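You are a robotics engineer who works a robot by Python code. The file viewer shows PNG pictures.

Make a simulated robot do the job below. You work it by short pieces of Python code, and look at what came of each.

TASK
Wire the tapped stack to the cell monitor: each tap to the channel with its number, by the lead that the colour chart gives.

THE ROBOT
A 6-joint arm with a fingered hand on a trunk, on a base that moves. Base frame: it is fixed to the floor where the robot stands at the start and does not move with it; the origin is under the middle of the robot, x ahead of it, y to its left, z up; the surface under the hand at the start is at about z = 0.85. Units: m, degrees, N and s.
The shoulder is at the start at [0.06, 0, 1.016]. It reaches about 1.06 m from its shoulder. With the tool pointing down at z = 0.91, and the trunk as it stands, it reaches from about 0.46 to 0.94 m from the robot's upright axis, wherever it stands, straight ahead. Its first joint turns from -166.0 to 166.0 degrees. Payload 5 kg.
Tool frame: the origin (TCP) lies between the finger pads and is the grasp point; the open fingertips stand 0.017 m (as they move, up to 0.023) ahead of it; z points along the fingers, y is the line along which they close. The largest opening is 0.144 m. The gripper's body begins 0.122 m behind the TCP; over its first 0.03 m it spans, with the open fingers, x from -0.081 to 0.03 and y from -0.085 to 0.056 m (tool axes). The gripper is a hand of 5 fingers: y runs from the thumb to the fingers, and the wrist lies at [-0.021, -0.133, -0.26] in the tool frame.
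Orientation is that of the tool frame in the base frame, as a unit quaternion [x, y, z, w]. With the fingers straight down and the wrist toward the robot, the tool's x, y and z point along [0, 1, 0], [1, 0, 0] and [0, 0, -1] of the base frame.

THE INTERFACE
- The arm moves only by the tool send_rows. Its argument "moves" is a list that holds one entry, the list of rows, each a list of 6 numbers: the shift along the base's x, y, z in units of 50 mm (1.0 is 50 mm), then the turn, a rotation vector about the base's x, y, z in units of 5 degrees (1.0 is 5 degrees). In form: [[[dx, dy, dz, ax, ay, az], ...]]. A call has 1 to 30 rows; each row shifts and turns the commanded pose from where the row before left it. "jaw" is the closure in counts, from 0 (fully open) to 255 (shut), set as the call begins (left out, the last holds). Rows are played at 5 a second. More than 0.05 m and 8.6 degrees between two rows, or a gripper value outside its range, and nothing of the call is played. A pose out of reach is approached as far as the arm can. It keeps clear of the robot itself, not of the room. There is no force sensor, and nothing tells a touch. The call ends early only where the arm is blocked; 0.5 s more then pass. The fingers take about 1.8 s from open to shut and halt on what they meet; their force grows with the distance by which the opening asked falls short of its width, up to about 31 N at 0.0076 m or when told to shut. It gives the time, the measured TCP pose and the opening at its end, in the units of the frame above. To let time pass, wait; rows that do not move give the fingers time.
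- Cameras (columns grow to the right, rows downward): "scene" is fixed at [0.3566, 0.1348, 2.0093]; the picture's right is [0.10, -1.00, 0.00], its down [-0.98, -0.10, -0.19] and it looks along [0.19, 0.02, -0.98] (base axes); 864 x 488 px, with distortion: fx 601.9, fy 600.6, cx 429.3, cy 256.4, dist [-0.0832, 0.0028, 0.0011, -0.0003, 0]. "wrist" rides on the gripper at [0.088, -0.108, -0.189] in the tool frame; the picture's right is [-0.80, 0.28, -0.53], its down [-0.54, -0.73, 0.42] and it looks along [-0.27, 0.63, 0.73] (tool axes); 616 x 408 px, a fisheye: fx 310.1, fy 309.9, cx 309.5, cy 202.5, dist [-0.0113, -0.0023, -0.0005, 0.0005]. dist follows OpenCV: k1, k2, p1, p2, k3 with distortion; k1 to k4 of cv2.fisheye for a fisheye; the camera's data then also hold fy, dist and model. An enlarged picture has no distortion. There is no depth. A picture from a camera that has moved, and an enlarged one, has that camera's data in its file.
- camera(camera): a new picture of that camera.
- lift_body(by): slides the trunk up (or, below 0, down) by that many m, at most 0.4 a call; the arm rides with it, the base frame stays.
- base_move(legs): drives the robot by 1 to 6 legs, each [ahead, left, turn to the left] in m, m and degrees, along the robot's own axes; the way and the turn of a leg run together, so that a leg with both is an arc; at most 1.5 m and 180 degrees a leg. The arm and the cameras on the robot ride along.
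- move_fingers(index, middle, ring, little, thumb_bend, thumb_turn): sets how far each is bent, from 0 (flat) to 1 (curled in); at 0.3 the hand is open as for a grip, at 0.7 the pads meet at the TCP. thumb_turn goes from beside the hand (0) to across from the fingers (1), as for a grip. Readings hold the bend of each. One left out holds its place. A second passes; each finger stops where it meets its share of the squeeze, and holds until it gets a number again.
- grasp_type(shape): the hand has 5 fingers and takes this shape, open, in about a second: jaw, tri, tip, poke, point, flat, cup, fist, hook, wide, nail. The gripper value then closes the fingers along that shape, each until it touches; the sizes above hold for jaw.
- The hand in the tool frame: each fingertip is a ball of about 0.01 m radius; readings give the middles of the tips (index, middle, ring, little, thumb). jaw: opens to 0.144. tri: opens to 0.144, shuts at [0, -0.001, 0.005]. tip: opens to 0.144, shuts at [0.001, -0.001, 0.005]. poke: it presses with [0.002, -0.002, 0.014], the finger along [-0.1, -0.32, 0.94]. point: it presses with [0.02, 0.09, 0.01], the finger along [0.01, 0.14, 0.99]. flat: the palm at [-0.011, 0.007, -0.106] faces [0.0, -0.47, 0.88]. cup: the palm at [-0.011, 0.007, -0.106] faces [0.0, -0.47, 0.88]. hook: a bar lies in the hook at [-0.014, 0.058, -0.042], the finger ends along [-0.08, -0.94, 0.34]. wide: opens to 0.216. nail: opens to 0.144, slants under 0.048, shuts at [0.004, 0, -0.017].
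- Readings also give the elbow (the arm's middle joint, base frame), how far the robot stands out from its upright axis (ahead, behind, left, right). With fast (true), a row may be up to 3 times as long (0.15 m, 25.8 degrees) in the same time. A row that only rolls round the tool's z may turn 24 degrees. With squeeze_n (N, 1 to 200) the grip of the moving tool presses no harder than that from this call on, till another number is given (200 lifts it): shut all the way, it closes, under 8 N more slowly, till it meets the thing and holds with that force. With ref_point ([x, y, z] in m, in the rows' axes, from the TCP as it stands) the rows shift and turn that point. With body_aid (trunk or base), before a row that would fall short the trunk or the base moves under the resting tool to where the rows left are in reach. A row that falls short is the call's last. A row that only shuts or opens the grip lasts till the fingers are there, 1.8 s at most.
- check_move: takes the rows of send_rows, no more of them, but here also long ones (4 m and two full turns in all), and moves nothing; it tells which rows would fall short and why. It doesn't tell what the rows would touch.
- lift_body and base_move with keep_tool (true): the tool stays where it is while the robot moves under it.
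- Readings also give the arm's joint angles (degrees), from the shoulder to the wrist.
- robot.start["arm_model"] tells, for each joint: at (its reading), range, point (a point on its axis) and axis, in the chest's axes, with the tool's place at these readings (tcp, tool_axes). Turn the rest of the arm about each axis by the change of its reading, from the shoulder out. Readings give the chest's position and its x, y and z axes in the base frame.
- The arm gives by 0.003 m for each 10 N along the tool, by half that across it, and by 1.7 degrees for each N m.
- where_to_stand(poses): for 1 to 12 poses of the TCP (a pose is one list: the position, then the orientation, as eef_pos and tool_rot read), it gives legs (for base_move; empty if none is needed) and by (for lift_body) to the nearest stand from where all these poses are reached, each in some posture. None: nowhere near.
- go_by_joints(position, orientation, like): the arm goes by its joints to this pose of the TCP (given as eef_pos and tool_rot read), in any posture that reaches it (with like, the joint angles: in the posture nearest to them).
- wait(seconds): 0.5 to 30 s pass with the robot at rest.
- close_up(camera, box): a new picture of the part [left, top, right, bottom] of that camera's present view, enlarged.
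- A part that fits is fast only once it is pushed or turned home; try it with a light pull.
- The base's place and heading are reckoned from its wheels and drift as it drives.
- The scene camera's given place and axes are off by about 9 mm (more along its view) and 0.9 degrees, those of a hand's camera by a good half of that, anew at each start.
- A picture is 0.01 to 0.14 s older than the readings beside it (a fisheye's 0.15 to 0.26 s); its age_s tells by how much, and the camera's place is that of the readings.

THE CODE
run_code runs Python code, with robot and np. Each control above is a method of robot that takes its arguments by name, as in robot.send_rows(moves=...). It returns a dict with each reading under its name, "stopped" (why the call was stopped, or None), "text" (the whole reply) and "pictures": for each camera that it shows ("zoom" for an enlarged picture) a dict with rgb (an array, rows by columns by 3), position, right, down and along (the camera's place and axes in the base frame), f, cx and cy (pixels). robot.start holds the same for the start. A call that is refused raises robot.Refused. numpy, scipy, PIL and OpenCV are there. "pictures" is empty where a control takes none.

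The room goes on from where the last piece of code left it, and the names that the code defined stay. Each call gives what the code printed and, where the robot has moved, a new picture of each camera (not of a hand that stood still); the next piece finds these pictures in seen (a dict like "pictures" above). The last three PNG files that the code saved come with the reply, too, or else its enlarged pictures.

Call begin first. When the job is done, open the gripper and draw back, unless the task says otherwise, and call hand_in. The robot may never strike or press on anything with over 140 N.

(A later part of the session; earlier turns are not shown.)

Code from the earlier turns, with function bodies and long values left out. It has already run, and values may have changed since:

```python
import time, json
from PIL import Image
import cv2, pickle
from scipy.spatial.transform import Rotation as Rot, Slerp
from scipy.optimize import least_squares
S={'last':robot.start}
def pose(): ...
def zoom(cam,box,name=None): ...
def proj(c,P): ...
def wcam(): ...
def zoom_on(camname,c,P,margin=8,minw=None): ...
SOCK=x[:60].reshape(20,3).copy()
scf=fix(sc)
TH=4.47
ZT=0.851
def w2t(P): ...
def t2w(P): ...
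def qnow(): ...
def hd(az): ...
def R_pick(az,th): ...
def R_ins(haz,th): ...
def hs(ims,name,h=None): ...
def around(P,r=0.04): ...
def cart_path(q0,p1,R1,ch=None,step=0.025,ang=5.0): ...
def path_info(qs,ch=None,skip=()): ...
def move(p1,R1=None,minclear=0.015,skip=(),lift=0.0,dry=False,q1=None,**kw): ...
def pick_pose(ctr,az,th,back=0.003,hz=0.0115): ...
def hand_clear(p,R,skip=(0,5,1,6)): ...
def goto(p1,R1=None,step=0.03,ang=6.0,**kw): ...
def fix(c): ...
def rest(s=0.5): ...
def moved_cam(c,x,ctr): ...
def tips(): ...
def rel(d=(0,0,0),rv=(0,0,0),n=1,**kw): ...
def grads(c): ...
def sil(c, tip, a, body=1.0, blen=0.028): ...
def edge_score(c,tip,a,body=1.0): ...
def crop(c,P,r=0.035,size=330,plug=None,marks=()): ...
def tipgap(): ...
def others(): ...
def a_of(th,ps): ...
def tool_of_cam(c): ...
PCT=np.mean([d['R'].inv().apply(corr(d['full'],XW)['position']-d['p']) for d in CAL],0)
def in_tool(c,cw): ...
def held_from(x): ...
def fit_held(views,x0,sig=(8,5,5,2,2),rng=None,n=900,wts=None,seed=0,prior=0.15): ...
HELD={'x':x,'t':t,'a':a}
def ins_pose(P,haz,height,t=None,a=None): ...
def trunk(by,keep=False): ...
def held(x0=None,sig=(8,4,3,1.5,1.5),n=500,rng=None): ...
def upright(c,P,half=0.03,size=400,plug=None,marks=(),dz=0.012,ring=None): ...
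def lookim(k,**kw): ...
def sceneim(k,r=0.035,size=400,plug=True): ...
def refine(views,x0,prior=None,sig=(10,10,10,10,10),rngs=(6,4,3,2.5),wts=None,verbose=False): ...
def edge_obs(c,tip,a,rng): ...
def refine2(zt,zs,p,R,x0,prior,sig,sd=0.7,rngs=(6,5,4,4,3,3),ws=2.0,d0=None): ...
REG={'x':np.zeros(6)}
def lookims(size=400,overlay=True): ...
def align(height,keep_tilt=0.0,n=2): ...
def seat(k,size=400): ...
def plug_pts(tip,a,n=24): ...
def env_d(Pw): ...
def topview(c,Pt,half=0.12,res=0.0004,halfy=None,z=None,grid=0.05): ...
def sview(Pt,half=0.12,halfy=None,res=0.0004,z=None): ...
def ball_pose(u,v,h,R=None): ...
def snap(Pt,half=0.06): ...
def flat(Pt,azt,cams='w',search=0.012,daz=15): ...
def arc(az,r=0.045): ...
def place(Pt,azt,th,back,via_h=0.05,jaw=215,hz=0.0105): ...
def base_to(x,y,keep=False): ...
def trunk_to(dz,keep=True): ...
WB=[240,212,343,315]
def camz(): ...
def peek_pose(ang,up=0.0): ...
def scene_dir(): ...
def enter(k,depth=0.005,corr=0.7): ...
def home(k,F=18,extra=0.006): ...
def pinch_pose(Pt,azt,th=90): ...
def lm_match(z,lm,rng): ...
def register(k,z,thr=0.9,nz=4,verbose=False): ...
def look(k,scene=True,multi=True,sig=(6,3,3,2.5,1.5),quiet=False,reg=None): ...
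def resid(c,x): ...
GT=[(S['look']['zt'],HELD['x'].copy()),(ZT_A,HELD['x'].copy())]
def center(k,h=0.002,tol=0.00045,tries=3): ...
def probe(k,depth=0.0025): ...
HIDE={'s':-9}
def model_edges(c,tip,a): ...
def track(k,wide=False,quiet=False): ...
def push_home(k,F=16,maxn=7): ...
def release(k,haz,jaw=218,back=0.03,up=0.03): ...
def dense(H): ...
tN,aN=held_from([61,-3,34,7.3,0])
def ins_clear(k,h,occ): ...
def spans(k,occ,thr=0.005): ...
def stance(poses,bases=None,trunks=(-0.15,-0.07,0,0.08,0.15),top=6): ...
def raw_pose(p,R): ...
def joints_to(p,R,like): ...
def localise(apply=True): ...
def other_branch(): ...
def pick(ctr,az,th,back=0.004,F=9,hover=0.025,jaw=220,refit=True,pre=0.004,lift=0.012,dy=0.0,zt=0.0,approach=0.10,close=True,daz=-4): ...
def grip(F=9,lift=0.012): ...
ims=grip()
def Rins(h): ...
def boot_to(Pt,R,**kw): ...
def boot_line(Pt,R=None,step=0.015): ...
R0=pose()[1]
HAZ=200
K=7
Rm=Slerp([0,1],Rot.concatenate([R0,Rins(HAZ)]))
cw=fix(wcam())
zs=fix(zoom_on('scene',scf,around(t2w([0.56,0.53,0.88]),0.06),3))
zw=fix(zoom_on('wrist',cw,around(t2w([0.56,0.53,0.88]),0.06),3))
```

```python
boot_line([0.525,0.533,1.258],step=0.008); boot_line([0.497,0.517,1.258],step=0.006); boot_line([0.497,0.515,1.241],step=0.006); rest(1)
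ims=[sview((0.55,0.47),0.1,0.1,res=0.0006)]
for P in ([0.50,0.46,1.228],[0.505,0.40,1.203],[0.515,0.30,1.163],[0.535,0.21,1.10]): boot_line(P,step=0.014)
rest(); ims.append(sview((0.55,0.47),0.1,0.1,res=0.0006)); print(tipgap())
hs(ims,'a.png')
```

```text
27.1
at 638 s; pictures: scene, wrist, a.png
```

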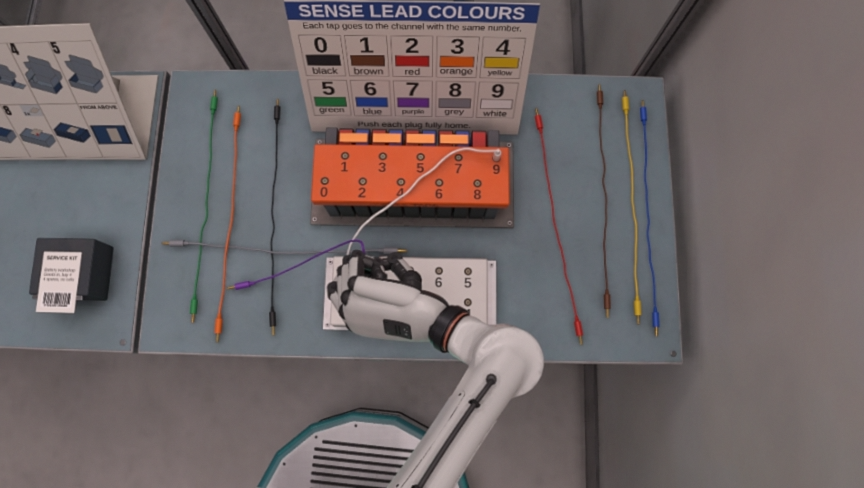

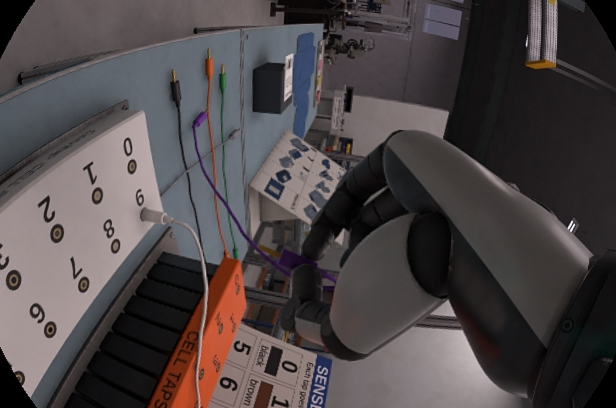

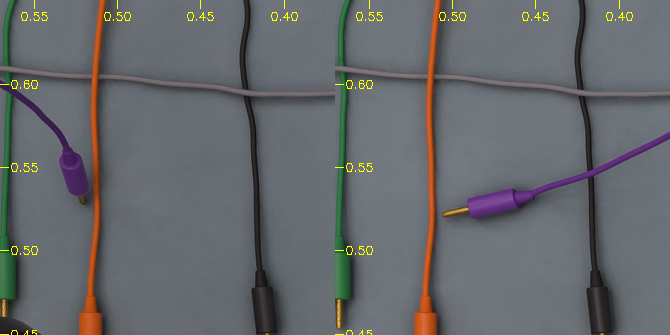

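```python
def peek(k,haz,want=-9,camh=0.045,shift=(0,0,0),minh=0.035):
    p,R=ins_pose(SOCK[k],haz,minh); p=p+np.array(shift); a=HELD['a']; h=np.cross([0,1.,0],a)
    d=R.inv().apply(scf['position']-p); d/=np.linalg.norm(d); ang=min(0,want-np.degrees(np.arcsin(d@h)))
    c=p+R.apply(HELD['t']-0.033*a); Q=Rot.from_rotvec(R.apply([0,1,0])*ang,degrees=True); p2,R2=c+Q.apply(p-c),Q*R
    up=max(0,SOCK[k][2]+camh-(p2+R2.apply(PCT))[2]); p2=p2+[0,0,up]
    move(p2,R2); rest(); print('peek ang',round(ang),'up',round(up,3),scene_dir())
    REG['x']=np.zeros(6); look(None,reg=True); print([(a.tolist(),s) for a,s in sorted(S['look']['alts'],key=lambda r:-r[1])][:4:1])
    GT.append((S['look']['zt'],HELD['x'].copy()))
    return lookims(360)
look(None,scene=False)
ims=peek(K,HAZ); hs(ims,'a.png')
```

```text
look lm []  d [0. 0. 0.] held [59.6 -2.3 39.8  7.6  0.6] [20.] gap 27.1
peek ang -20 up 0.03 [-8.2  2.8]
look lm [16] [0.08 0.05 0.04] d [-0. -0. -0.] held [59.  -6.7 37.6  5.8 -0.2] [15. 43.] gap 26.7
[([59.0, -6.7, 37.6, 5.8, -0.2], 99), ([59.0, -4.6, 36.5, 6.0, -0.9], 90), ([55.5, 2.6, 39.0, 10.2, -1.0], 88), ([59.1, -3.4, 36.4, 6.1, -1.5], 87)]
at 640 s; pictures: scene, wrist, a.png
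```

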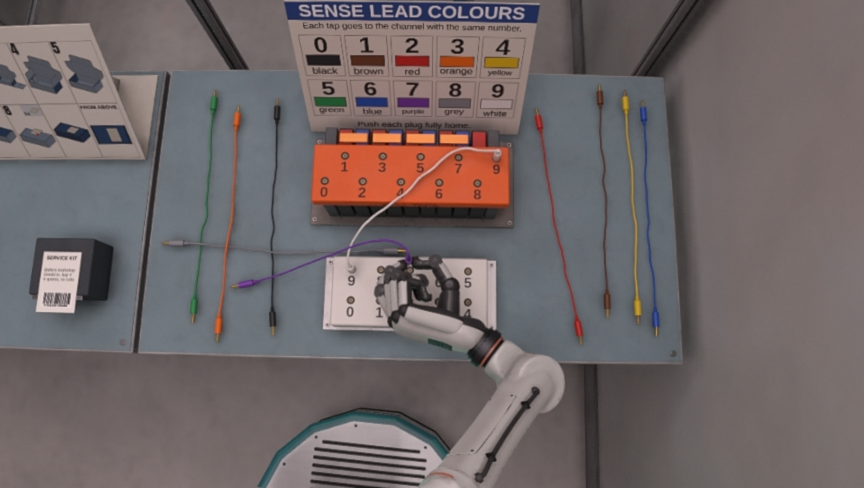

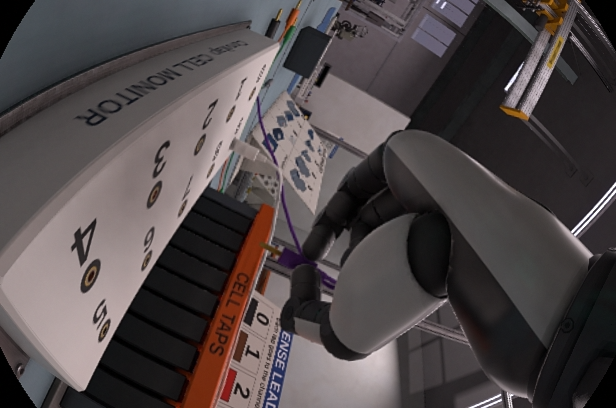

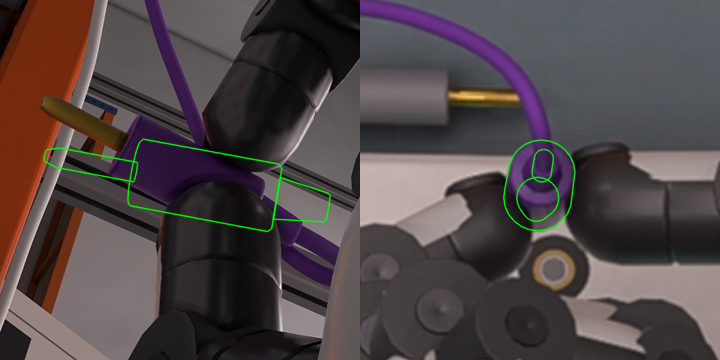

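```python
def widefit(zt,x0):
    best=[]
    for th in range(50,100,6):
        for ps in range(-14,22,3):
            for al in np.arange(x0[2]-6,x0[2]+5,1.5):
                for y in np.arange(-4,4.1,1.0):
                    x=np.array([th,ps,al,7.5,y]); best.append((edge_score(zt,*held_from(x)),x))
    best.sort(key=lambda b:-b[0]); return [b[1] for b in best[:12]]
def look_wide(k=None,scene=True,reg=True):
    z=fix(zoom('wrist',WB)); zc,js,xr=register(k,z) if reg else (z,[],0); zt=in_tool(z,z); p,R=tool_of_cam(zc)
    zs=fix(zoom_on('scene',scf,around(p+R@(HELD['t']-0.027*HELD['a']),0.02),3,120)) if scene else None
    c=widefit(zt,HELD['x']); r=max((refine2(zt,None,p,R,x,x,(10,10,3,1,2),rngs=(8,6,4,3)) for x in c),key=lambda r:r[1][0]); x1=r[0][:5]; print('wrist',np.round(x1,1),r[1])
    t,a=held_from(x1); mid=t-0.03*a; v=mid-zt['position']; v/=np.linalg.norm(v); ax=np.cross(a,v); ax/=np.linalg.norm(ax); rs=[]
    for tilt in (-24,-16,-8,0,8,16,24):
        for dd in ((-0.002,0,0.002) if scene else (0,)):
            a2=Rot.from_rotvec(ax*tilt,degrees=True).apply(a); x=x_from(mid+v*dd+0.03*a2,a2)
            rs.append(refine2(zt,zs,p,R,x,x,(10,10,3,3,3),sd=0.3,rngs=(6,5,4,3)))
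    rs.sort(key=lambda r:-r[2]); print([(np.round(r[0][:5],1).tolist(),np.round(r[1]).tolist()) for r in rs[:5]])
    HELD['x']=rs[0][0][:5]; HELD['t'],HELD['a']=held_from(HELD['x'])
    return look(k,scene=scene,multi=False,reg=reg)
def x_from(t,a):
    th=np.degrees(np.arctan2(a[0],a[2])); ps=np.degrees(np.arcsin(a[1])); dn=np.array([-np.cos(np.radians(th)),0,np.sin(np.radians(th))])
    s=np.linalg.solve(np.array([a,dn,[0,1,0]]).T,t-np.array([0.004,0,-0.0172]))*1000; return np.r_[th,ps,s]
GT.pop(); HELD['x']=np.array([60,0,40,7,0.]); t0=time.time(); look_wide(); print(time.time()-t0,tips())
hs(lookims(450),'a.png')
```

```text
wrist [70.2  6.5 40.4  6.9 -1.6] [57.54346697072953]
[([78.4, 2.2, 39.2, 7.9, -1.0], [50.0, 43.0]), ([78.4, 2.2, 39.2, 7.9, -1.0], [51.0, 43.0]), ([78.4, 2.2, 39.2, 7.9, -1.0], [50.0, 43.0]), ([71.3, 5.9, 40.3, 8.3, -0.9], [56.0, 37.0]), ([71.3, 5.9, 40.3, 8.3, -0.9], [56.0, 37.0])]
look lm [16] [0.07 0.05 0.03] d [-0.1 -0.1 -0. ] held [78.3  2.4 39.3  7.8 -1.1] [51. 44.] gap 26.7
57.89243960380554 (array([ 0.0057,  0.0129, -0.0164]), array([ 0.0043, -0.0137, -0.0177]))
at 640 s; pictures: a.png
```

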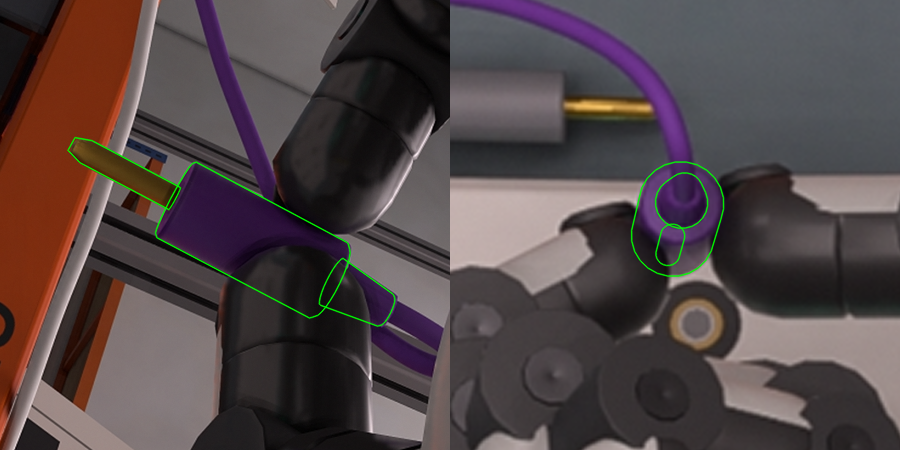

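```python
def axis_pt(): return HELD['t']-HELD['a']*HELD['x'][2]/1000
def edge_pivot(Pe,haz,th_new,steps=3,see=True):
    """Pe: world point of the edge (top), hand on side haz (world); the pin is behind the edge"""
    x=HELD['x']; L=x[2]/1000; c=axis_pt(); h=hd(haz); R=R_ins(haz,th_new); tilt=np.radians(x[0]-th_new)
    end=np.array(Pe)-h*0.0019+[0,0,L-0.012]; start=end-h*(L*np.sin(tilt)+0.006)
    move(start+[0,0,0.02]-R.apply(c),R,minclear=0.004); rest()
    REG['x']=np.zeros(6); z=fix(zoom('wrist',WB)); zc,js,xr=register(None,z); p,Rc=tool_of_cam(zc); cw=p+Rc@c; print('edge pivot lm',js[:1],np.round((cw-start)*1000,1))
    rel(start-cw,n=3); ims=[]
    for i in range(steps):
        rel((end-start)/steps,n=3); rest()
        if see: ims.append(cv2.resize((255*(np.asarray(zoom('wrist',WB)['rgb'])/255.)**0.7).astype(np.uint8),(330,330)))
    rel(-h*0.004); rel([0,0,0.025],n=2); rest()
    return ims
ims=edge_pivot(t2w([0.5817,0.17,0.894]),180+TH,50); print(tipgap(),tips())
ims.append(cv2.resize((255*(np.asarray(zoom('wrist',WB)['rgb'])/255.)**0.7).astype(np.uint8),(330,330)))
hs(ims,'a.png')
```

```text
edge pivot lm [10] [-0.8  0.9 18.1]
27.1 (array([ 0.0039,  0.0133, -0.0154]), array([ 0.0047, -0.0136, -0.0186]))
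at 650 s; pictures: scene, wrist, a.png
```

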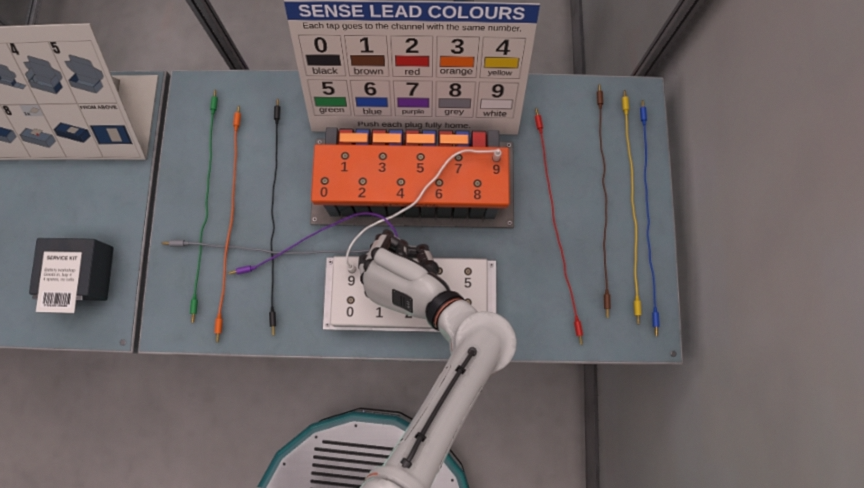

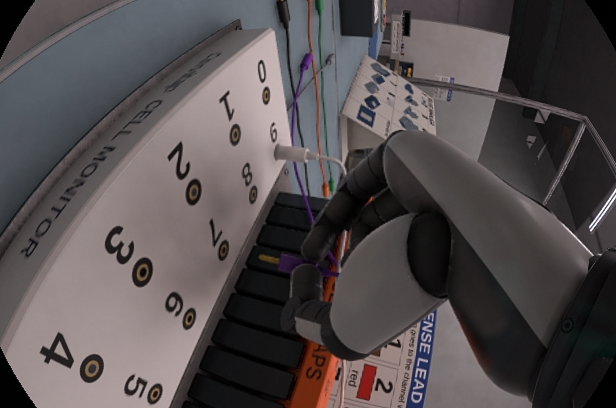

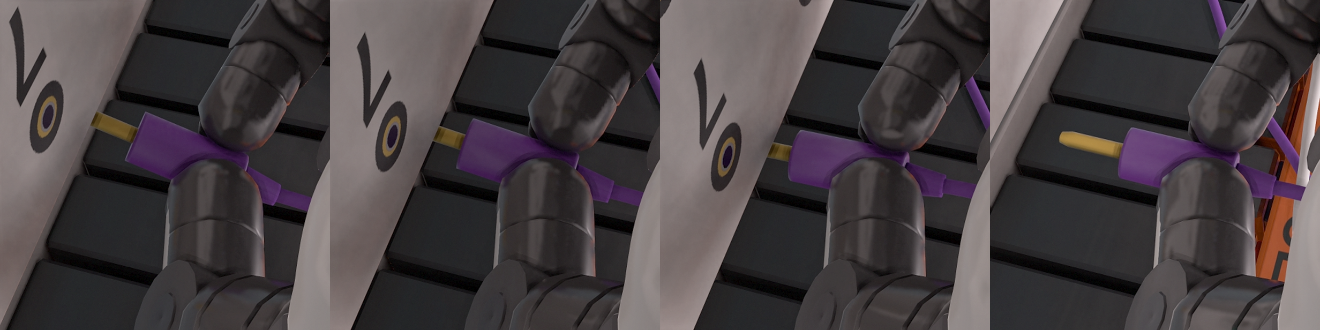

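```python
def refit(th0=None,span=(-8,-4,0,4,8),reg=False):
    z=fix(zoom('wrist',WB)); zt=in_tool(z,z); x0=HELD['x'].copy()
    if th0 is not None: x0[0]=th0
    c=[]
    for ps in np.arange(-12,12.1,1.5):
        for dth in span:
            for al in np.arange(-2.5,2.6,1.0):
                for y in np.arange(-2.5,2.6,0.7):
                    x=np.array([x0[0]+dth,ps,x0[2]+al,7.3,x0[4]+y]); c.append((edge_score(zt,*held_from(x)),x))
    c.sort(key=lambda b:-b[0]); pr=np.array([x0[0],-3,x0[2],7.3,x0[4]]); st=[]
    for s,x in c:
        if all(abs(x[0]-o[0])>1 for o in st): st.append(x)
        if len(st)>=4: break
    rs=sorted((refine2(zt,None,None or np.zeros(3),np.eye(3),x,pr,(10,4,4,1.5,3)) for x in st),key=lambda r:-r[2])
    print('refit',[(np.round(r[0][:5],1).tolist(),round(r[1][0])) for r in rs])
    HELD['x']=rs[0][0][:5]; HELD['t'],HELD['a']=held_from(HELD['x']); return crop(zt,HELD['t']-0.027*HELD['a'],plug=(HELD['t'],HELD['a']),size=330)
t0=time.time(); ims=[refit(53)]; print(time.time()-t0)
ims+=peek(K,HAZ,want=-9-0.8*max(0,60-HELD['x'][0])); hs(ims,'a.png',380)
```

```text
refit [([57.0, -2.2, 40.8, 7.8, -1.3], 63), ([53.6, -0.5, 41.2, 7.8, -1.3], 60), ([53.6, -0.5, 41.2, 7.8, -1.3], 60), ([56.0, -1.7, 40.1, 7.3, -1.6], 53)]
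7.229865312576294
peek ang -23 up 0.028 [-10.9   2.8]
look lm [16] [0.07 0.05 0.04] d [-0.1  0.  -0. ] held [60.2  0.1 41.1  8.8 -1. ] [54. 50.] gap 26.6
[([60.2, 0.1, 41.1, 8.8, -1.0], 154), ([60.2, 0.1, 41.1, 8.8, -1.0], 154), ([60.2, 0.1, 41.1, 8.8, -1.0], 154), ([60.2, 0.1, 41.1, 8.8, -1.0], 154)]
at 653 s; pictures: scene, wrist, a.png
```

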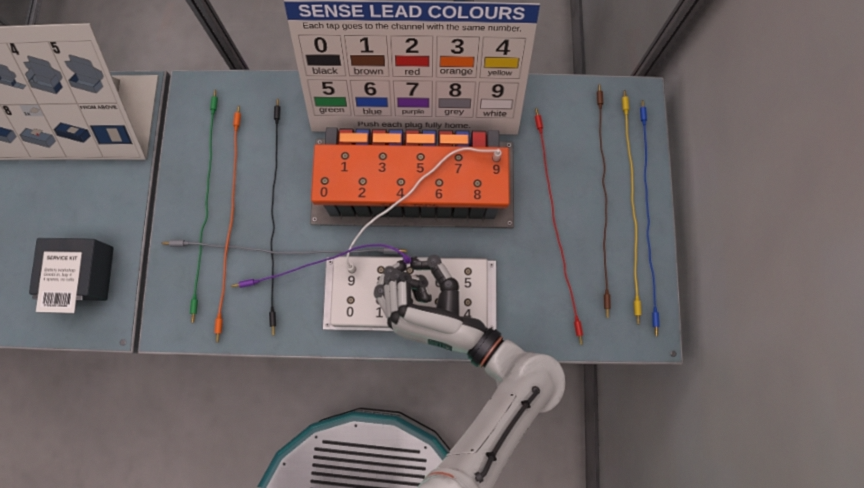

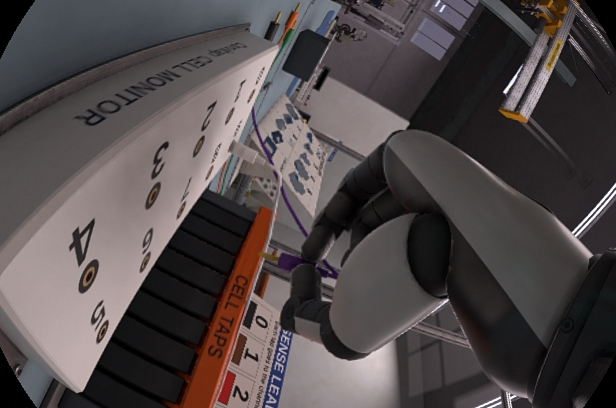

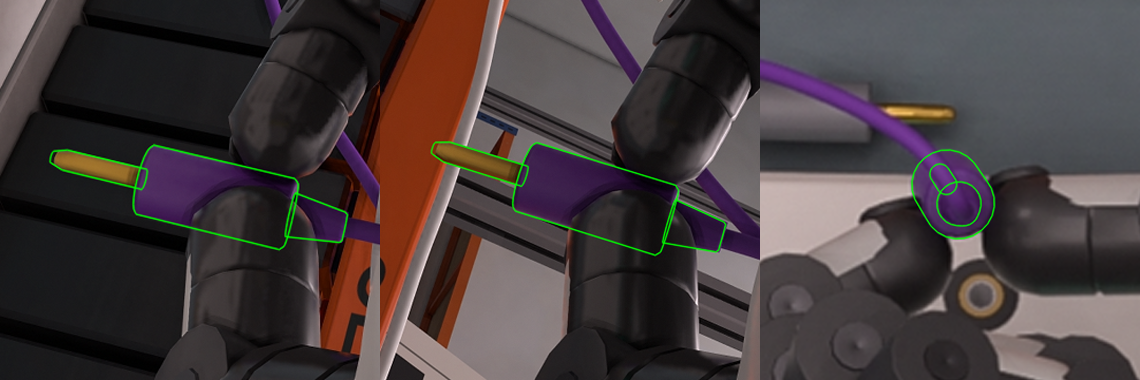

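```python
KPS=0.45
def refine_track(zt,x0,z0,sig=(1.5,3,1.0)):
    def full(z): return x0+np.array([z[0],KPS*z[0],z[1],0,z[2]])
    z=np.array(z0,float)
    for rng in (5,4,3,3):
        t,a=held_from(full(z)); o=edge_obs(zt,t,a,rng); P=model_edges(zt,t,a)[0]
        def f(zz):
            t2,a2=held_from(full(zz)); Rm=cv2.Rodrigues(np.cross(a,a2))[0]; r=((proj(zt,(P-t)@Rm.T+t2)-o[0])*o[1]).sum(1)/0.8
            return np.r_[0.6*np.sqrt(o[2])*np.sign(r)*np.sqrt(np.log1p(r*r)),zz/np.array(sig)]
        z=least_squares(f,z,max_nfev=15).x
    t,a=held_from(full(z)); o=edge_obs(zt,t,a,2.5); r=((proj(zt,model_edges(zt,t,a)[0])-o[0])*o[1]).sum(1); s=float((o[2]*np.exp(-0.5*(r/0.8)**2)).sum())
    return full(z),[s],s-0.3*np.sum((z/np.array(sig))**2)
def track(k,wide=False,quiet=False):
    z=fix(zoom('wrist',WB)); zc,js,xr=register(k,z); zt=in_tool(z,z); p,R=tool_of_cam(zc); x0=HELD['x'].copy()
    HIDE['s']=-((p+R@HELD['t'])-SOCK[k])[2]*1000
    st=[(0,da,0) for da in ((0,-0.8,-1.6,-2.5,-3.5,-5) if wide else (0,))]+[(dt,0,0) for dt in (-2,2,4)]
    rs=[refine_track(zt,x0,s) for s in st]; HIDE['s']=-9
    x,sc_,tot=max(rs,key=lambda r:r[2]); t,a=held_from(x); HELD.update(x=x,t=t,a=a)
    tip=p+R@t; a=R@a; e=tip-SOCK[k]; v=SOCK[k]-zc['position']; v[2]=0; v/=np.linalg.norm(v); l=np.cross([0,0,1],v)
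    if not quiet: print('track lm',js[:1],REG['sd'].max(),'held',np.round(x,1),np.round(sc_),'gap',tipgap(),'| far,left,z',np.round([e@v*1000,e@l*1000,e[2]*1000],1),'tilt',np.round(np.degrees(a[:2]),1))
    S['look']=dict(zc=zc,zs=None,zt=zt,tip=tip,a=a,e=e,v=v,l=l,p=p,R=R,k=k,sc=sc_)
    return e,a
def center(k,h=0.002,tol=0.00045,tries=3,far=0.0):
    for i in range(tries):
        L=S['look']; e=L['e']-L['v']*far
        if np.hypot(e[0],e[1])<tol and abs(e[2]-h)<0.001: return True
        rel([-0.8*e[0],-0.8*e[1],h-e[2]]); rest(); track(k)
    return False
def probe(k,depth=0.003,far=0.0):
    L=S['look']; e=L['e']-L['v']*far; x0=HELD['x'].copy()
    rel([-0.5*e[0],-0.5*e[1],-depth-e[2]],n=3); rest(); e,a=track(k,wide=True)
    ok=bool(e[2]<-0.0018 and S['look']['sc'][0]>28 and abs(HELD['x'][2]-x0[2])<0.9)
    print('probe',ok); return ok
def approach(k,haz):
    p1,R1=ins_pose(SOCK[k],haz,0.012); move(p1,R1,minclear=0.003); rest(); track(k)
    align(0.003,keep_tilt=0.5); track(k)
approach(K,HAZ); center(K); ims=lookims(); ok=probe(K)
hs(ims+lookims(overlay=False),'a.png')
```

```text
track lm [14] 0.05 held [60.8  0.3 41.2  8.8 -1. ] [53.] gap 25.8 | far,left,z [-0.3 -0.1 11.6] tilt [-0.6 -0.1]
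track lm [16] 0.05 held [60.4  0.2 41.3  8.8 -0.8] [52.] gap 25.8 | far,left,z [0.1 1.3 1.8] tilt [-0.2 -0.1]
track lm [15] 0.07 held [60.5  0.2 41.3  8.8 -0.8] [55.] gap 25.8 | far,left,z [0.1 0.4 2.1] tilt [-0.3 -0.1]
track lm [16] 0.04 held [59.7 -0.2 41.4  8.8 -0.8] [52.] gap 25.8 | far,left,z [ 0.2  0.  -2.7] tilt [ 0.6 -0.2]
probe True
at 659 s; pictures: scene, wrist, a.png
```

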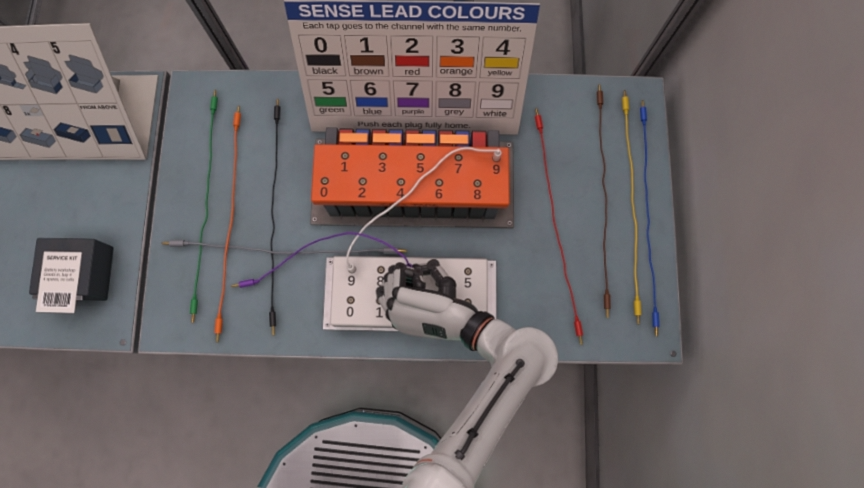

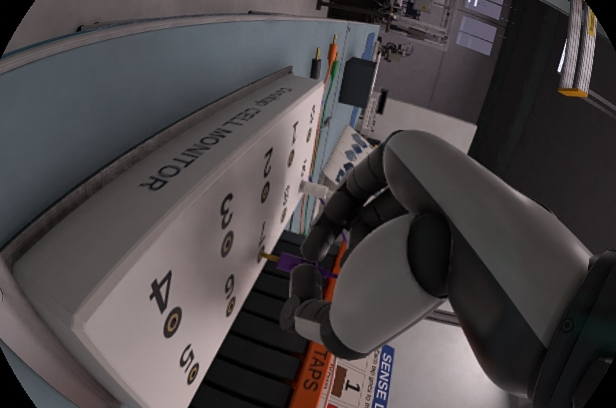

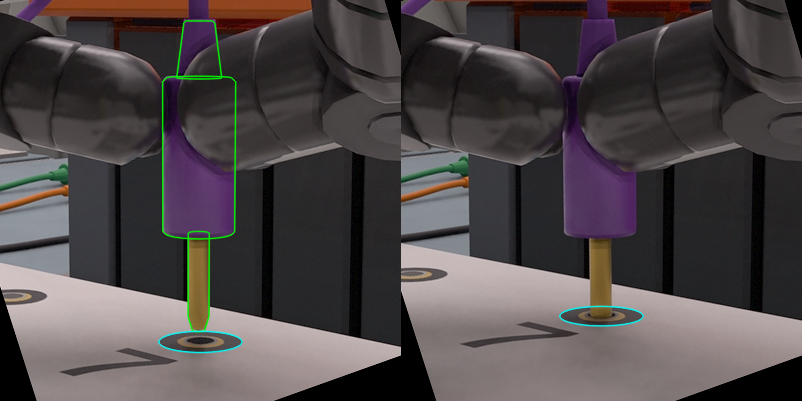

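```python
z=push_home(K); ims=lookims(overlay=False)
if z<-0.0172: ims+=release(K,HAZ)[:1]
hs(ims,'a.png',330)
```

```text
track lm [15] 0.04 held [59.7 -0.2 40.6  8.8 -0.5] [44.] gap 25.0 | far,left,z [ 0.4  0.  -6.1] tilt [ 0.6 -0.2]
track lm [14] 0.06 held [59.3 -0.3 40.7  8.8 -0.7] [39.] gap 25.0 | far,left,z [ -0.2  -0.1 -11.3] tilt [ 1.1 -0.2]
track lm [12] 0.07 held [59.6 -0.2 40.1  8.8 -0.7] [35.] gap 24.8 | far,left,z [ -0.3  -0.  -12.7] tilt [ 0.7 -0.2]
track lm [11] 0.08 held [59.7 -0.2 39.5  8.8 -0.7] [35.] gap 24.8 | far,left,z [ -0.8  -0.  -13.3] tilt [ 0.7 -0.2]
track lm [12] 0.07 held [60.  -0.  37.2  8.8 -1.3] [24.] gap 24.5 | far,left,z [ -0.8  -0.  -15.5] tilt [ 0.4 -0.2]
track lm [10] 0.05 held [59.6 -0.2 37.1  8.8 -1.4] [24.] gap 25.3 | far,left,z [ -0.5  -0.  -17.6] tilt [ 0.8 -0.3]
home
seat view 7 [15, 15] [ 1.9  1.  -0.4]
at 672 s; pictures: scene, wrist, a.png
```

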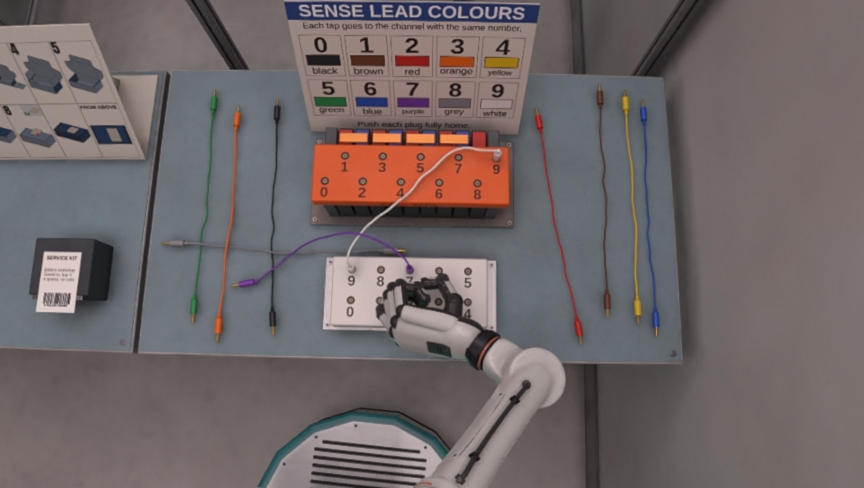

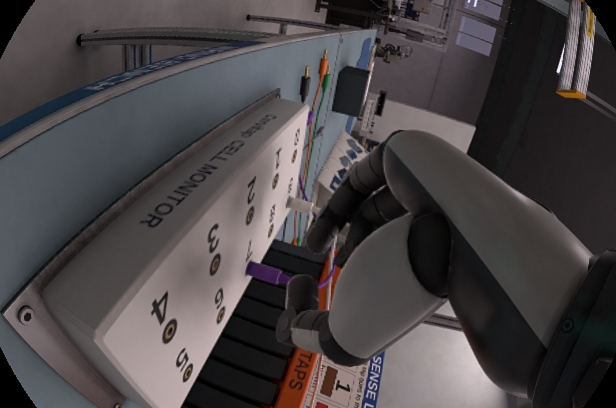

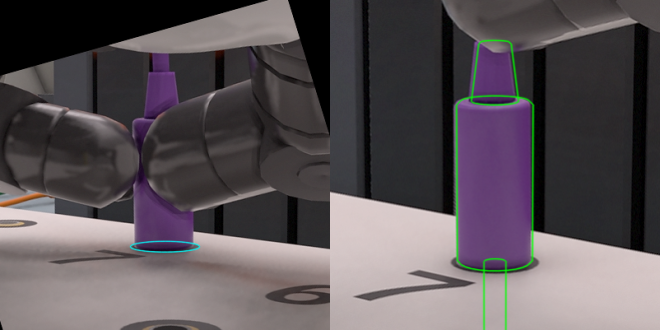

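```python
rel([0,0,0.07],n=3); move([0.45,0.05,1.13],Rins(200)); rest()
f=flat((0.53,0.476),100,'s'); PC,AZ=f[0],f[1]
print(hand_clear(*pick_pose(PC,AZ-4,59,0.004,0.0095)))
for h in (95,125,175):
    print(h); o=stance([pick_pose(PC,AZ-4,59,0.004,0.0095),ins_pose(SOCK[17],h,-0.018,tN,aN)],top=3)
hs([sview((0.67,0.25),0.3,0.16,res=0.0006,z=0.96)],'a.png')
```

```text
flat s [0.5325 0.4674] az_t 102.5 score 9.4
(0.0045, 'table', 14)
95
(219, (np.float64(-0.079), np.float64(0.282)), -0.15, [[-7, 1, 118, 44, 41, -45], [-3, 27, 74, -86, 54, 1]])
(252, (-0.1, 0.3), -0.15, [[-4, 3, 115, 44, 44, -48], [-2, 31, 68, -83, 52, -2]])
(285, (-0.1, 0.15), -0.15, [[-22, 9, 109, 38, 30, -23], [-15, 35, 61, -88, 68, -3]])
125
(234, (np.float64(-0.079), np.float64(0.282)), 0.15, [[-7, 36, 123, -49, -39, 79], [7, 37, 104, 20, -36, -67]])
(238, (-0.1, 0.0), -0.15, [[-37, 20, 94, 15, 25, 12], [-21, 24, 78, -81, 40, 1]])
(242, (0, 0.2), 0.15, [[-21, 32, 133, -25, -40, 66], [-2, 29, 120, 34, -46, -69]])
175
(131, (np.float64(-0.079), np.float64(0.282)), 0.15, [[-7, 36, 123, -49, -39, 79], [27, 47, 86, -70, -67, 0]])
(144, (np.float64(-0.079), np.float64(0.282)), 0.08, [[-7, 26, 125, -63, -35, 92], [27, 40, 86, -74, -67, 8]])
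(156, (np.float64(-0.079), np.float64(0.282)), 0, [[-7, 15, 125, -83, -33, 114], [27, 34, 84, -79, -68, 18]])
at 676 s; pictures: scene, wrist, a.png
```

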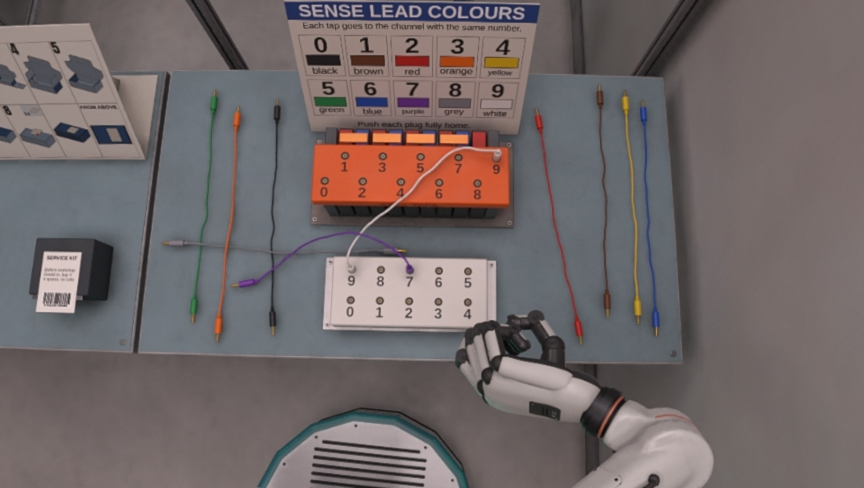

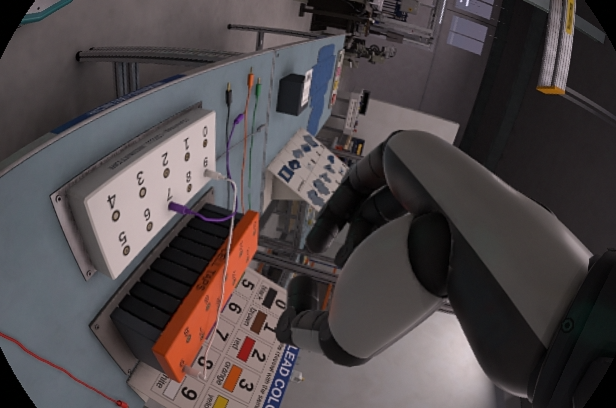

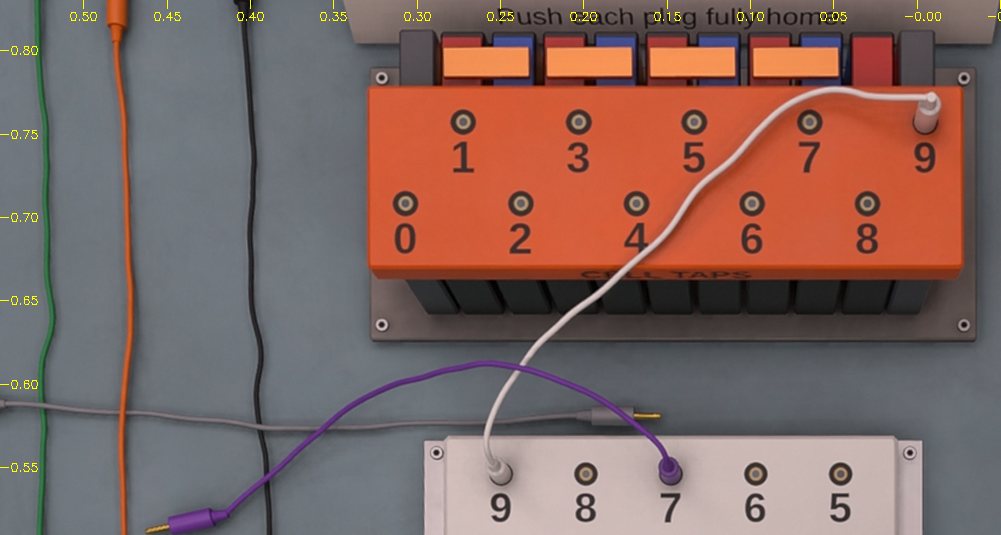

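```python
trunk_to(0.08)
move([0.5,0.35,1.12],R_pick(150,85))
ims=pick(PC,AZ,59,back=0.004)
hs(ims,'a.png',330)
```

```text
refit shift mm [-2.4 -0.9  0. ] daz -0.5 score 9.1
down [2.5 1.4 0.6]
grip gap 29.5 27.9 z [ 1.1 -0.9 11.1]
look lm []  d [0. 0. 0.] held [58.3 -5.5 36.9  8.7 -1.4] [67.] gap 27.9
at 693 s; pictures: scene, wrist, a.png
```

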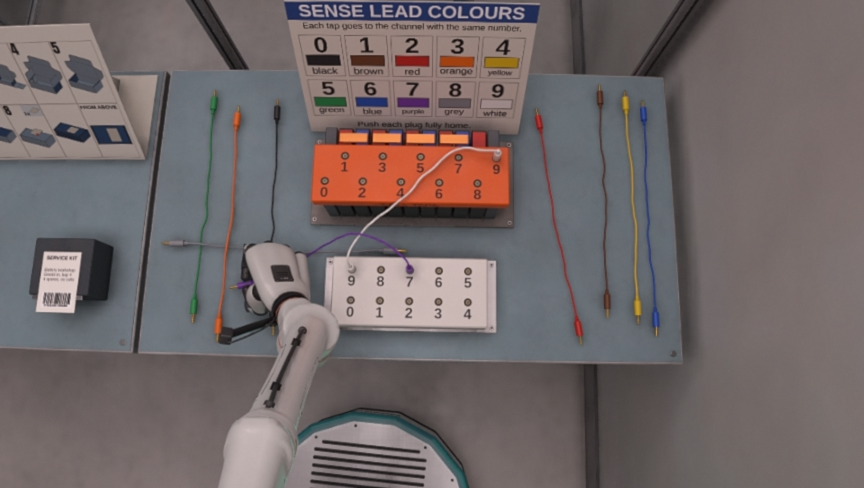

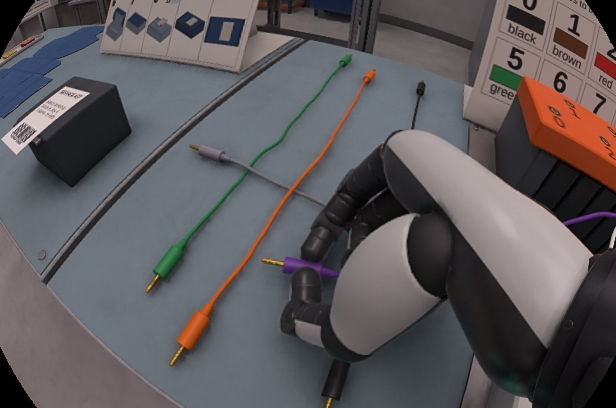

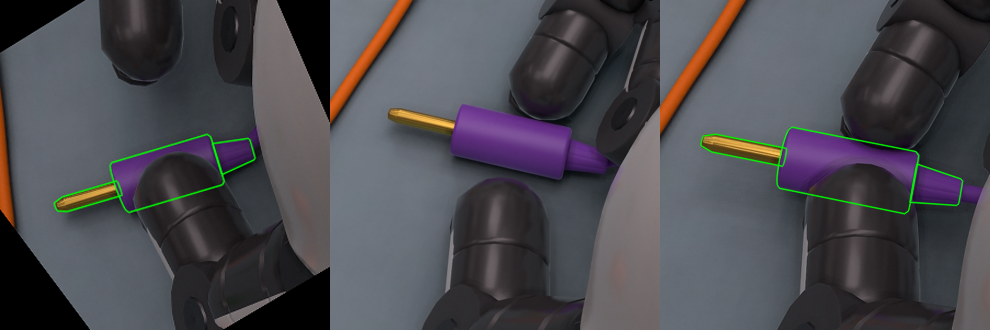

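```python
K=17; HAZ=175
def carry(wps,R1,fr=None,step=0.02):
    R0=pose()[1]; Rm=Slerp([0,1],Rot.concatenate([R0,R1])); n=len(wps); fr=fr or [(i+1)/n for i in range(n)]
    for P,f_ in zip(wps,fr):
        R=Rm(f_); p=t2w(P)-R.apply(HELD['t']-0.056*HELD['a'])
        i=path_info(cart_path(qnow(),p,R))
        if i is None or i['clear'][0]<0.004 or i['q6']<12: print('carry: planner',i); move(p,R)
        else: goto(p,R,step=step,ang=6)
carry([[0.54,0.42,1.0],[0.62,0.33,1.13],[0.71,0.18,1.15],[0.735,0.08,1.14]],Rins(HAZ),fr=[0,0.3,0.8,1]); rest()
ims=[refit()]
ims+=peek(K,HAZ,want=-9-0.8*max(0,60-HELD['x'][0])); hs(ims,'a.png',360)
```

```text
refit [([63.2, -3.4, 36.8, 8.4, -1.8], 56), ([63.2, -3.4, 36.8, 8.3, -1.8], 56), ([63.2, -3.4, 36.8, 8.3, -1.8], 56), ([54.0, 1.2, 38.9, 6.1, -2.9], 39)]
peek ang -32 up 0.084 [-6.9  1.5]
look lm [10] [0.12 0.05 0.04] d [-0.1  0.1 -0. ] held [64.6 -2.7 36.4  7.  -2.6] [47. 53.] gap 26.7
[([64.6, -2.7, 36.4, 7.0, -2.6], 153), ([64.6, -2.7, 36.4, 7.0, -2.6], 153), ([64.6, -2.7, 36.4, 7.0, -2.6], 153), ([64.6, -2.7, 36.4, 7.0, -2.6], 153)]
at 706 s; pictures: scene, wrist, a.png
```

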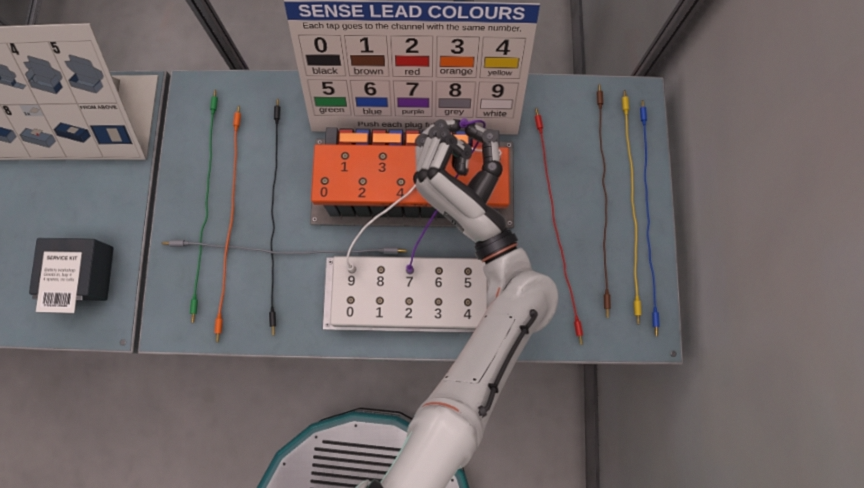

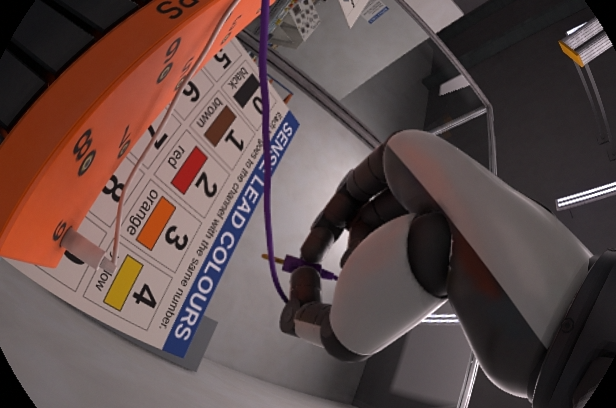

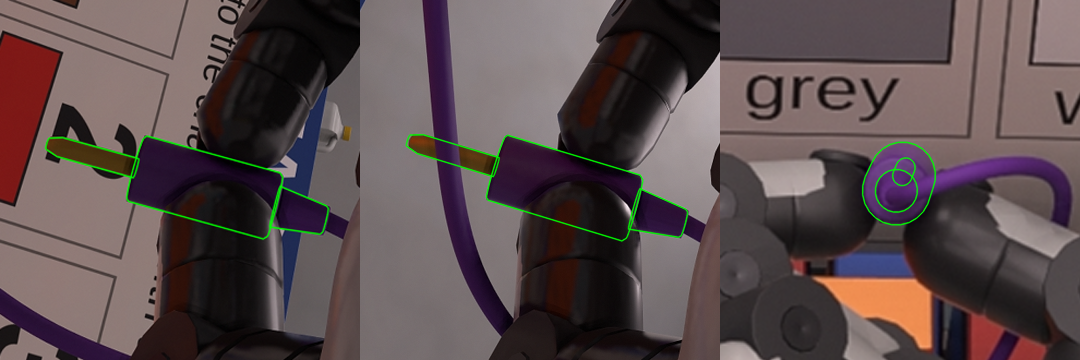

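```python
p1,R1=ins_pose(SOCK[K],HAZ,0.015); move(p1,R1,minclear=0.003); rest(); track(K)
hs(lookims()+[zoom('wrist',[190,160,390,360])['rgb']],'a.png',400)
```

```text
track lm [11] 0.34 held [63.4 -3.2 36.6  7.  -2.6] [58.] gap 27.1 | far,left,z [ 1.6 -1.8 14.7] tilt [ 1.5 -0.9]
at 708 s; pictures: scene, wrist, a.png
```

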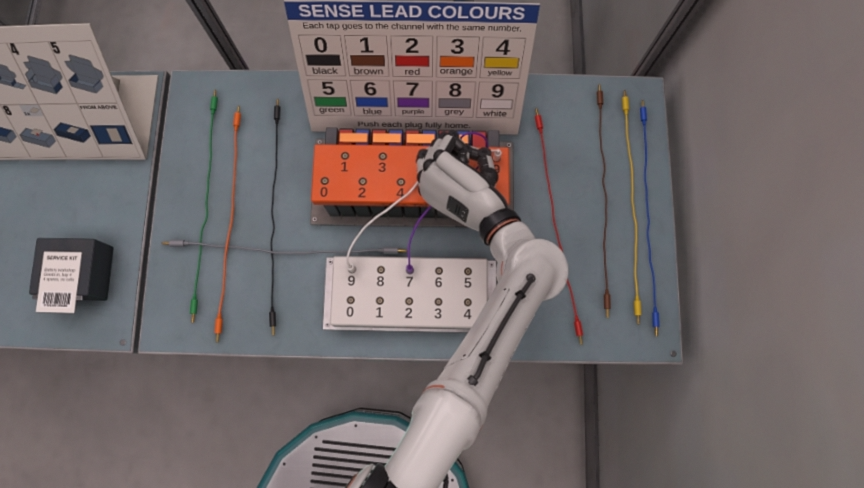

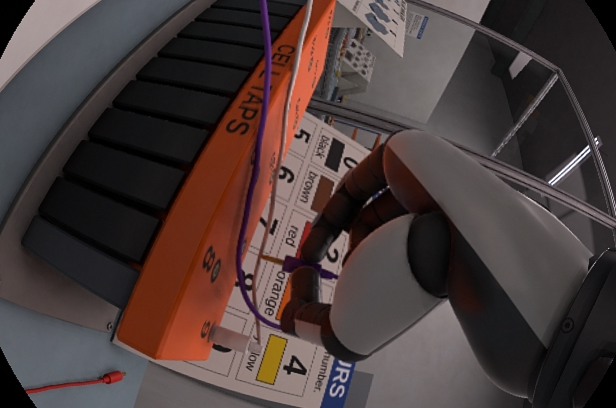

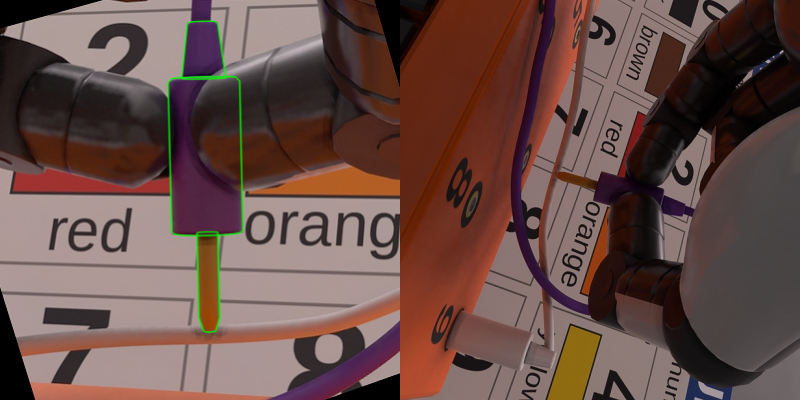

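```python
def panel_top(k,half=0.06,dz=0.0018):
    c=fix(wcam()); z=fix(zoom_on('wrist',c,around(SOCK[k],half*0.8),6,103)); zc=moved_cam(z,REG['x'],SOCK[k]); Pt=w2t(SOCK[k])
    im=topview(zc,Pt[:2],half,half/200,z=SOCK[k][2]+dz,grid=0.02); im=np.ascontiguousarray((255*(im/255.)**0.7).astype(np.uint8)); cv2.circle(im,(200,200),int(0.0076/half*200),(0,255,255),1)
    return im,upright(zc,SOCK[k],half=0.05,dz=0.01,ring=SOCK[k])
hs(list(panel_top(K)),'a.png')
```

```text
at 708 s; pictures: a.png
```

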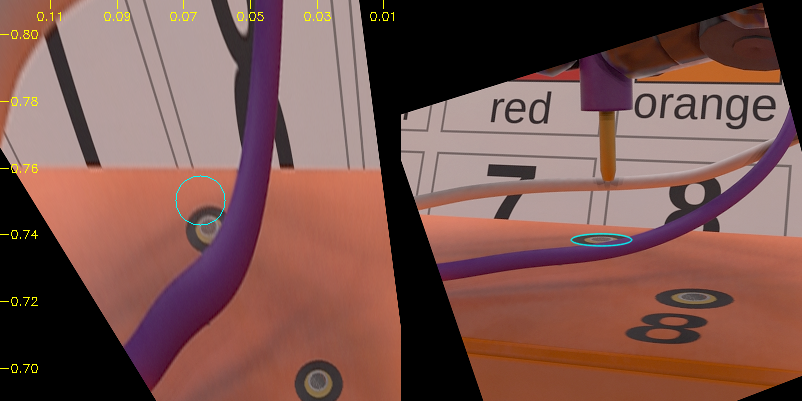

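```python
align(0.003,keep_tilt=0.5); track(K); center(K); ims=lookims(); ok=probe(K)
hs(ims+lookims(overlay=False),'a.png')
```

```text
track lm [13] 0.23 held [62.7 -3.5 36.5  7.  -2.5] [63.] gap 27.1 | far,left,z [-0.3  1.3  2.5] tilt [ 0.6 -0.4]
track lm [13] 0.22 held [62.7 -3.5 36.5  7.  -2.5] [60.] gap 27.1 | far,left,z [-0.3  0.5  1. ] tilt [ 0.6 -0.4]
track lm [13] 0.24 held [62.7 -3.5 36.6  7.  -2.5] [62.] gap 27.1 | far,left,z [-0.3 -0.4  2.6] tilt [ 0.6 -0.5]
track lm [13] 0.25 held [62.7 -3.5 36.5  7.  -2.5] [63.] gap 27.1 | far,left,z [ 0.1 -0.4  2.5] tilt [ 0.7 -0.5]
track lm [11] 0.4 held [63.2 -3.3 36.5  7.  -2.6] [50.] gap 26.6 | far,left,z [ 0.6 -0.2 -3.2] tilt [ 0.1 -0.2]
probe True
at 714 s; pictures: scene, wrist, a.png
```

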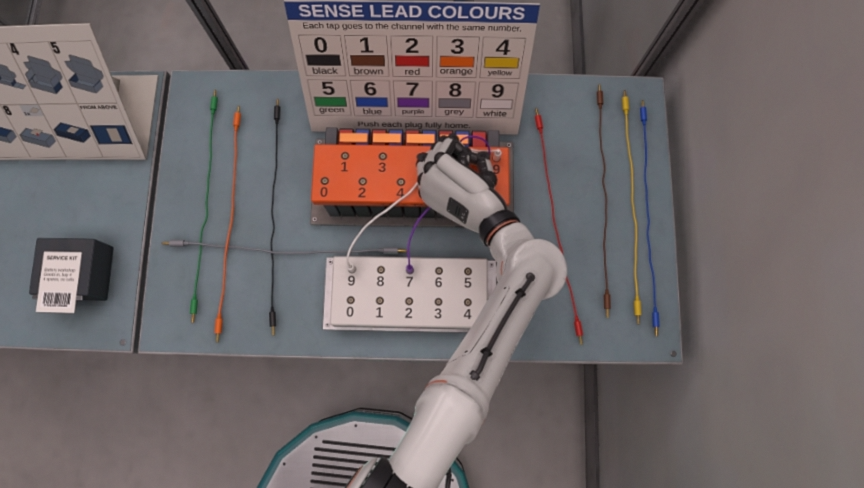

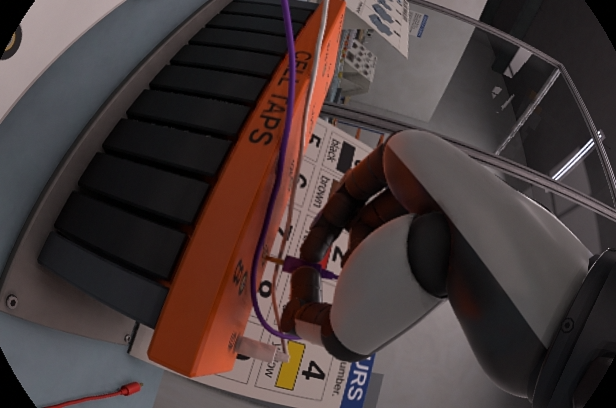

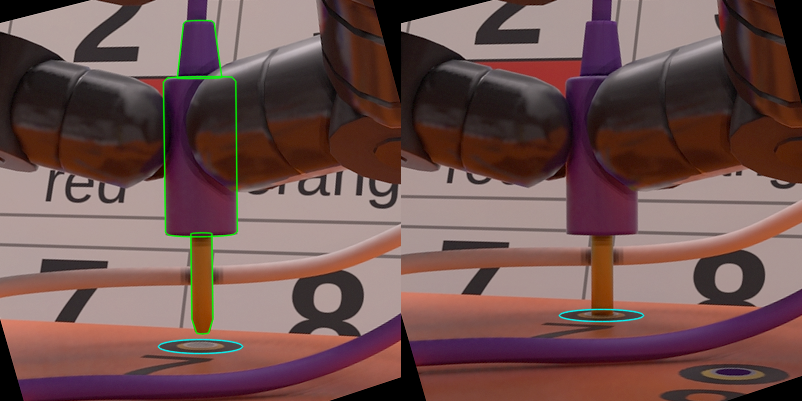

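```python
z=push_home(K,F=19); ims=lookims()+lookims(overlay=False)
hs(ims,'a.png',360)
```

```text
track lm [6] 0.51 held [64.5 -2.7 36.   7.  -2.6] [43.] gap 26.2 | far,left,z [-0.4 -0.  -6.3] tilt [-1.2  0.5]
track lm [2] 0.57 held [63.1 -3.3 36.5  7.  -2.1] [40.] gap 26.2 | far,left,z [  0.4   0.1 -11.2] tilt [ 0.3 -0.3]
track lm [2] 0.53 held [62.8 -3.5 36.5  7.  -2.1] [37.] gap 26.2 | far,left,z [ -0.4   0.2 -12. ] tilt [ 0.7 -0.4]
track lm [2] 0.51 held [62.5 -3.6 36.   7.  -2.1] [35.] gap 26.2 | far,left,z [ -0.3   0.1 -13.4] tilt [ 1.  -0.6]
track lm [2] 0.52 held [63.2 -3.3 36.   7.  -2.1] [33.] gap 26.2 | far,left,z [ -0.4   0.  -15. ] tilt [ 0.3 -0.3]
track lm [2] 0.55 held [63.4 -3.2 35.   7.  -2.1] [35.] gap 26.2 | far,left,z [  0.1  -0.  -15.6] tilt [ 0.4 -0. ]
track lm [1] 1.14 held [63.8 -3.1 34.7  7.  -2.1] [26.] gap 26.2 | far,left,z [ -1.6   0.1 -16.3] tilt [-0.  0.]
at 723 s; pictures: scene, wrist, a.png
```

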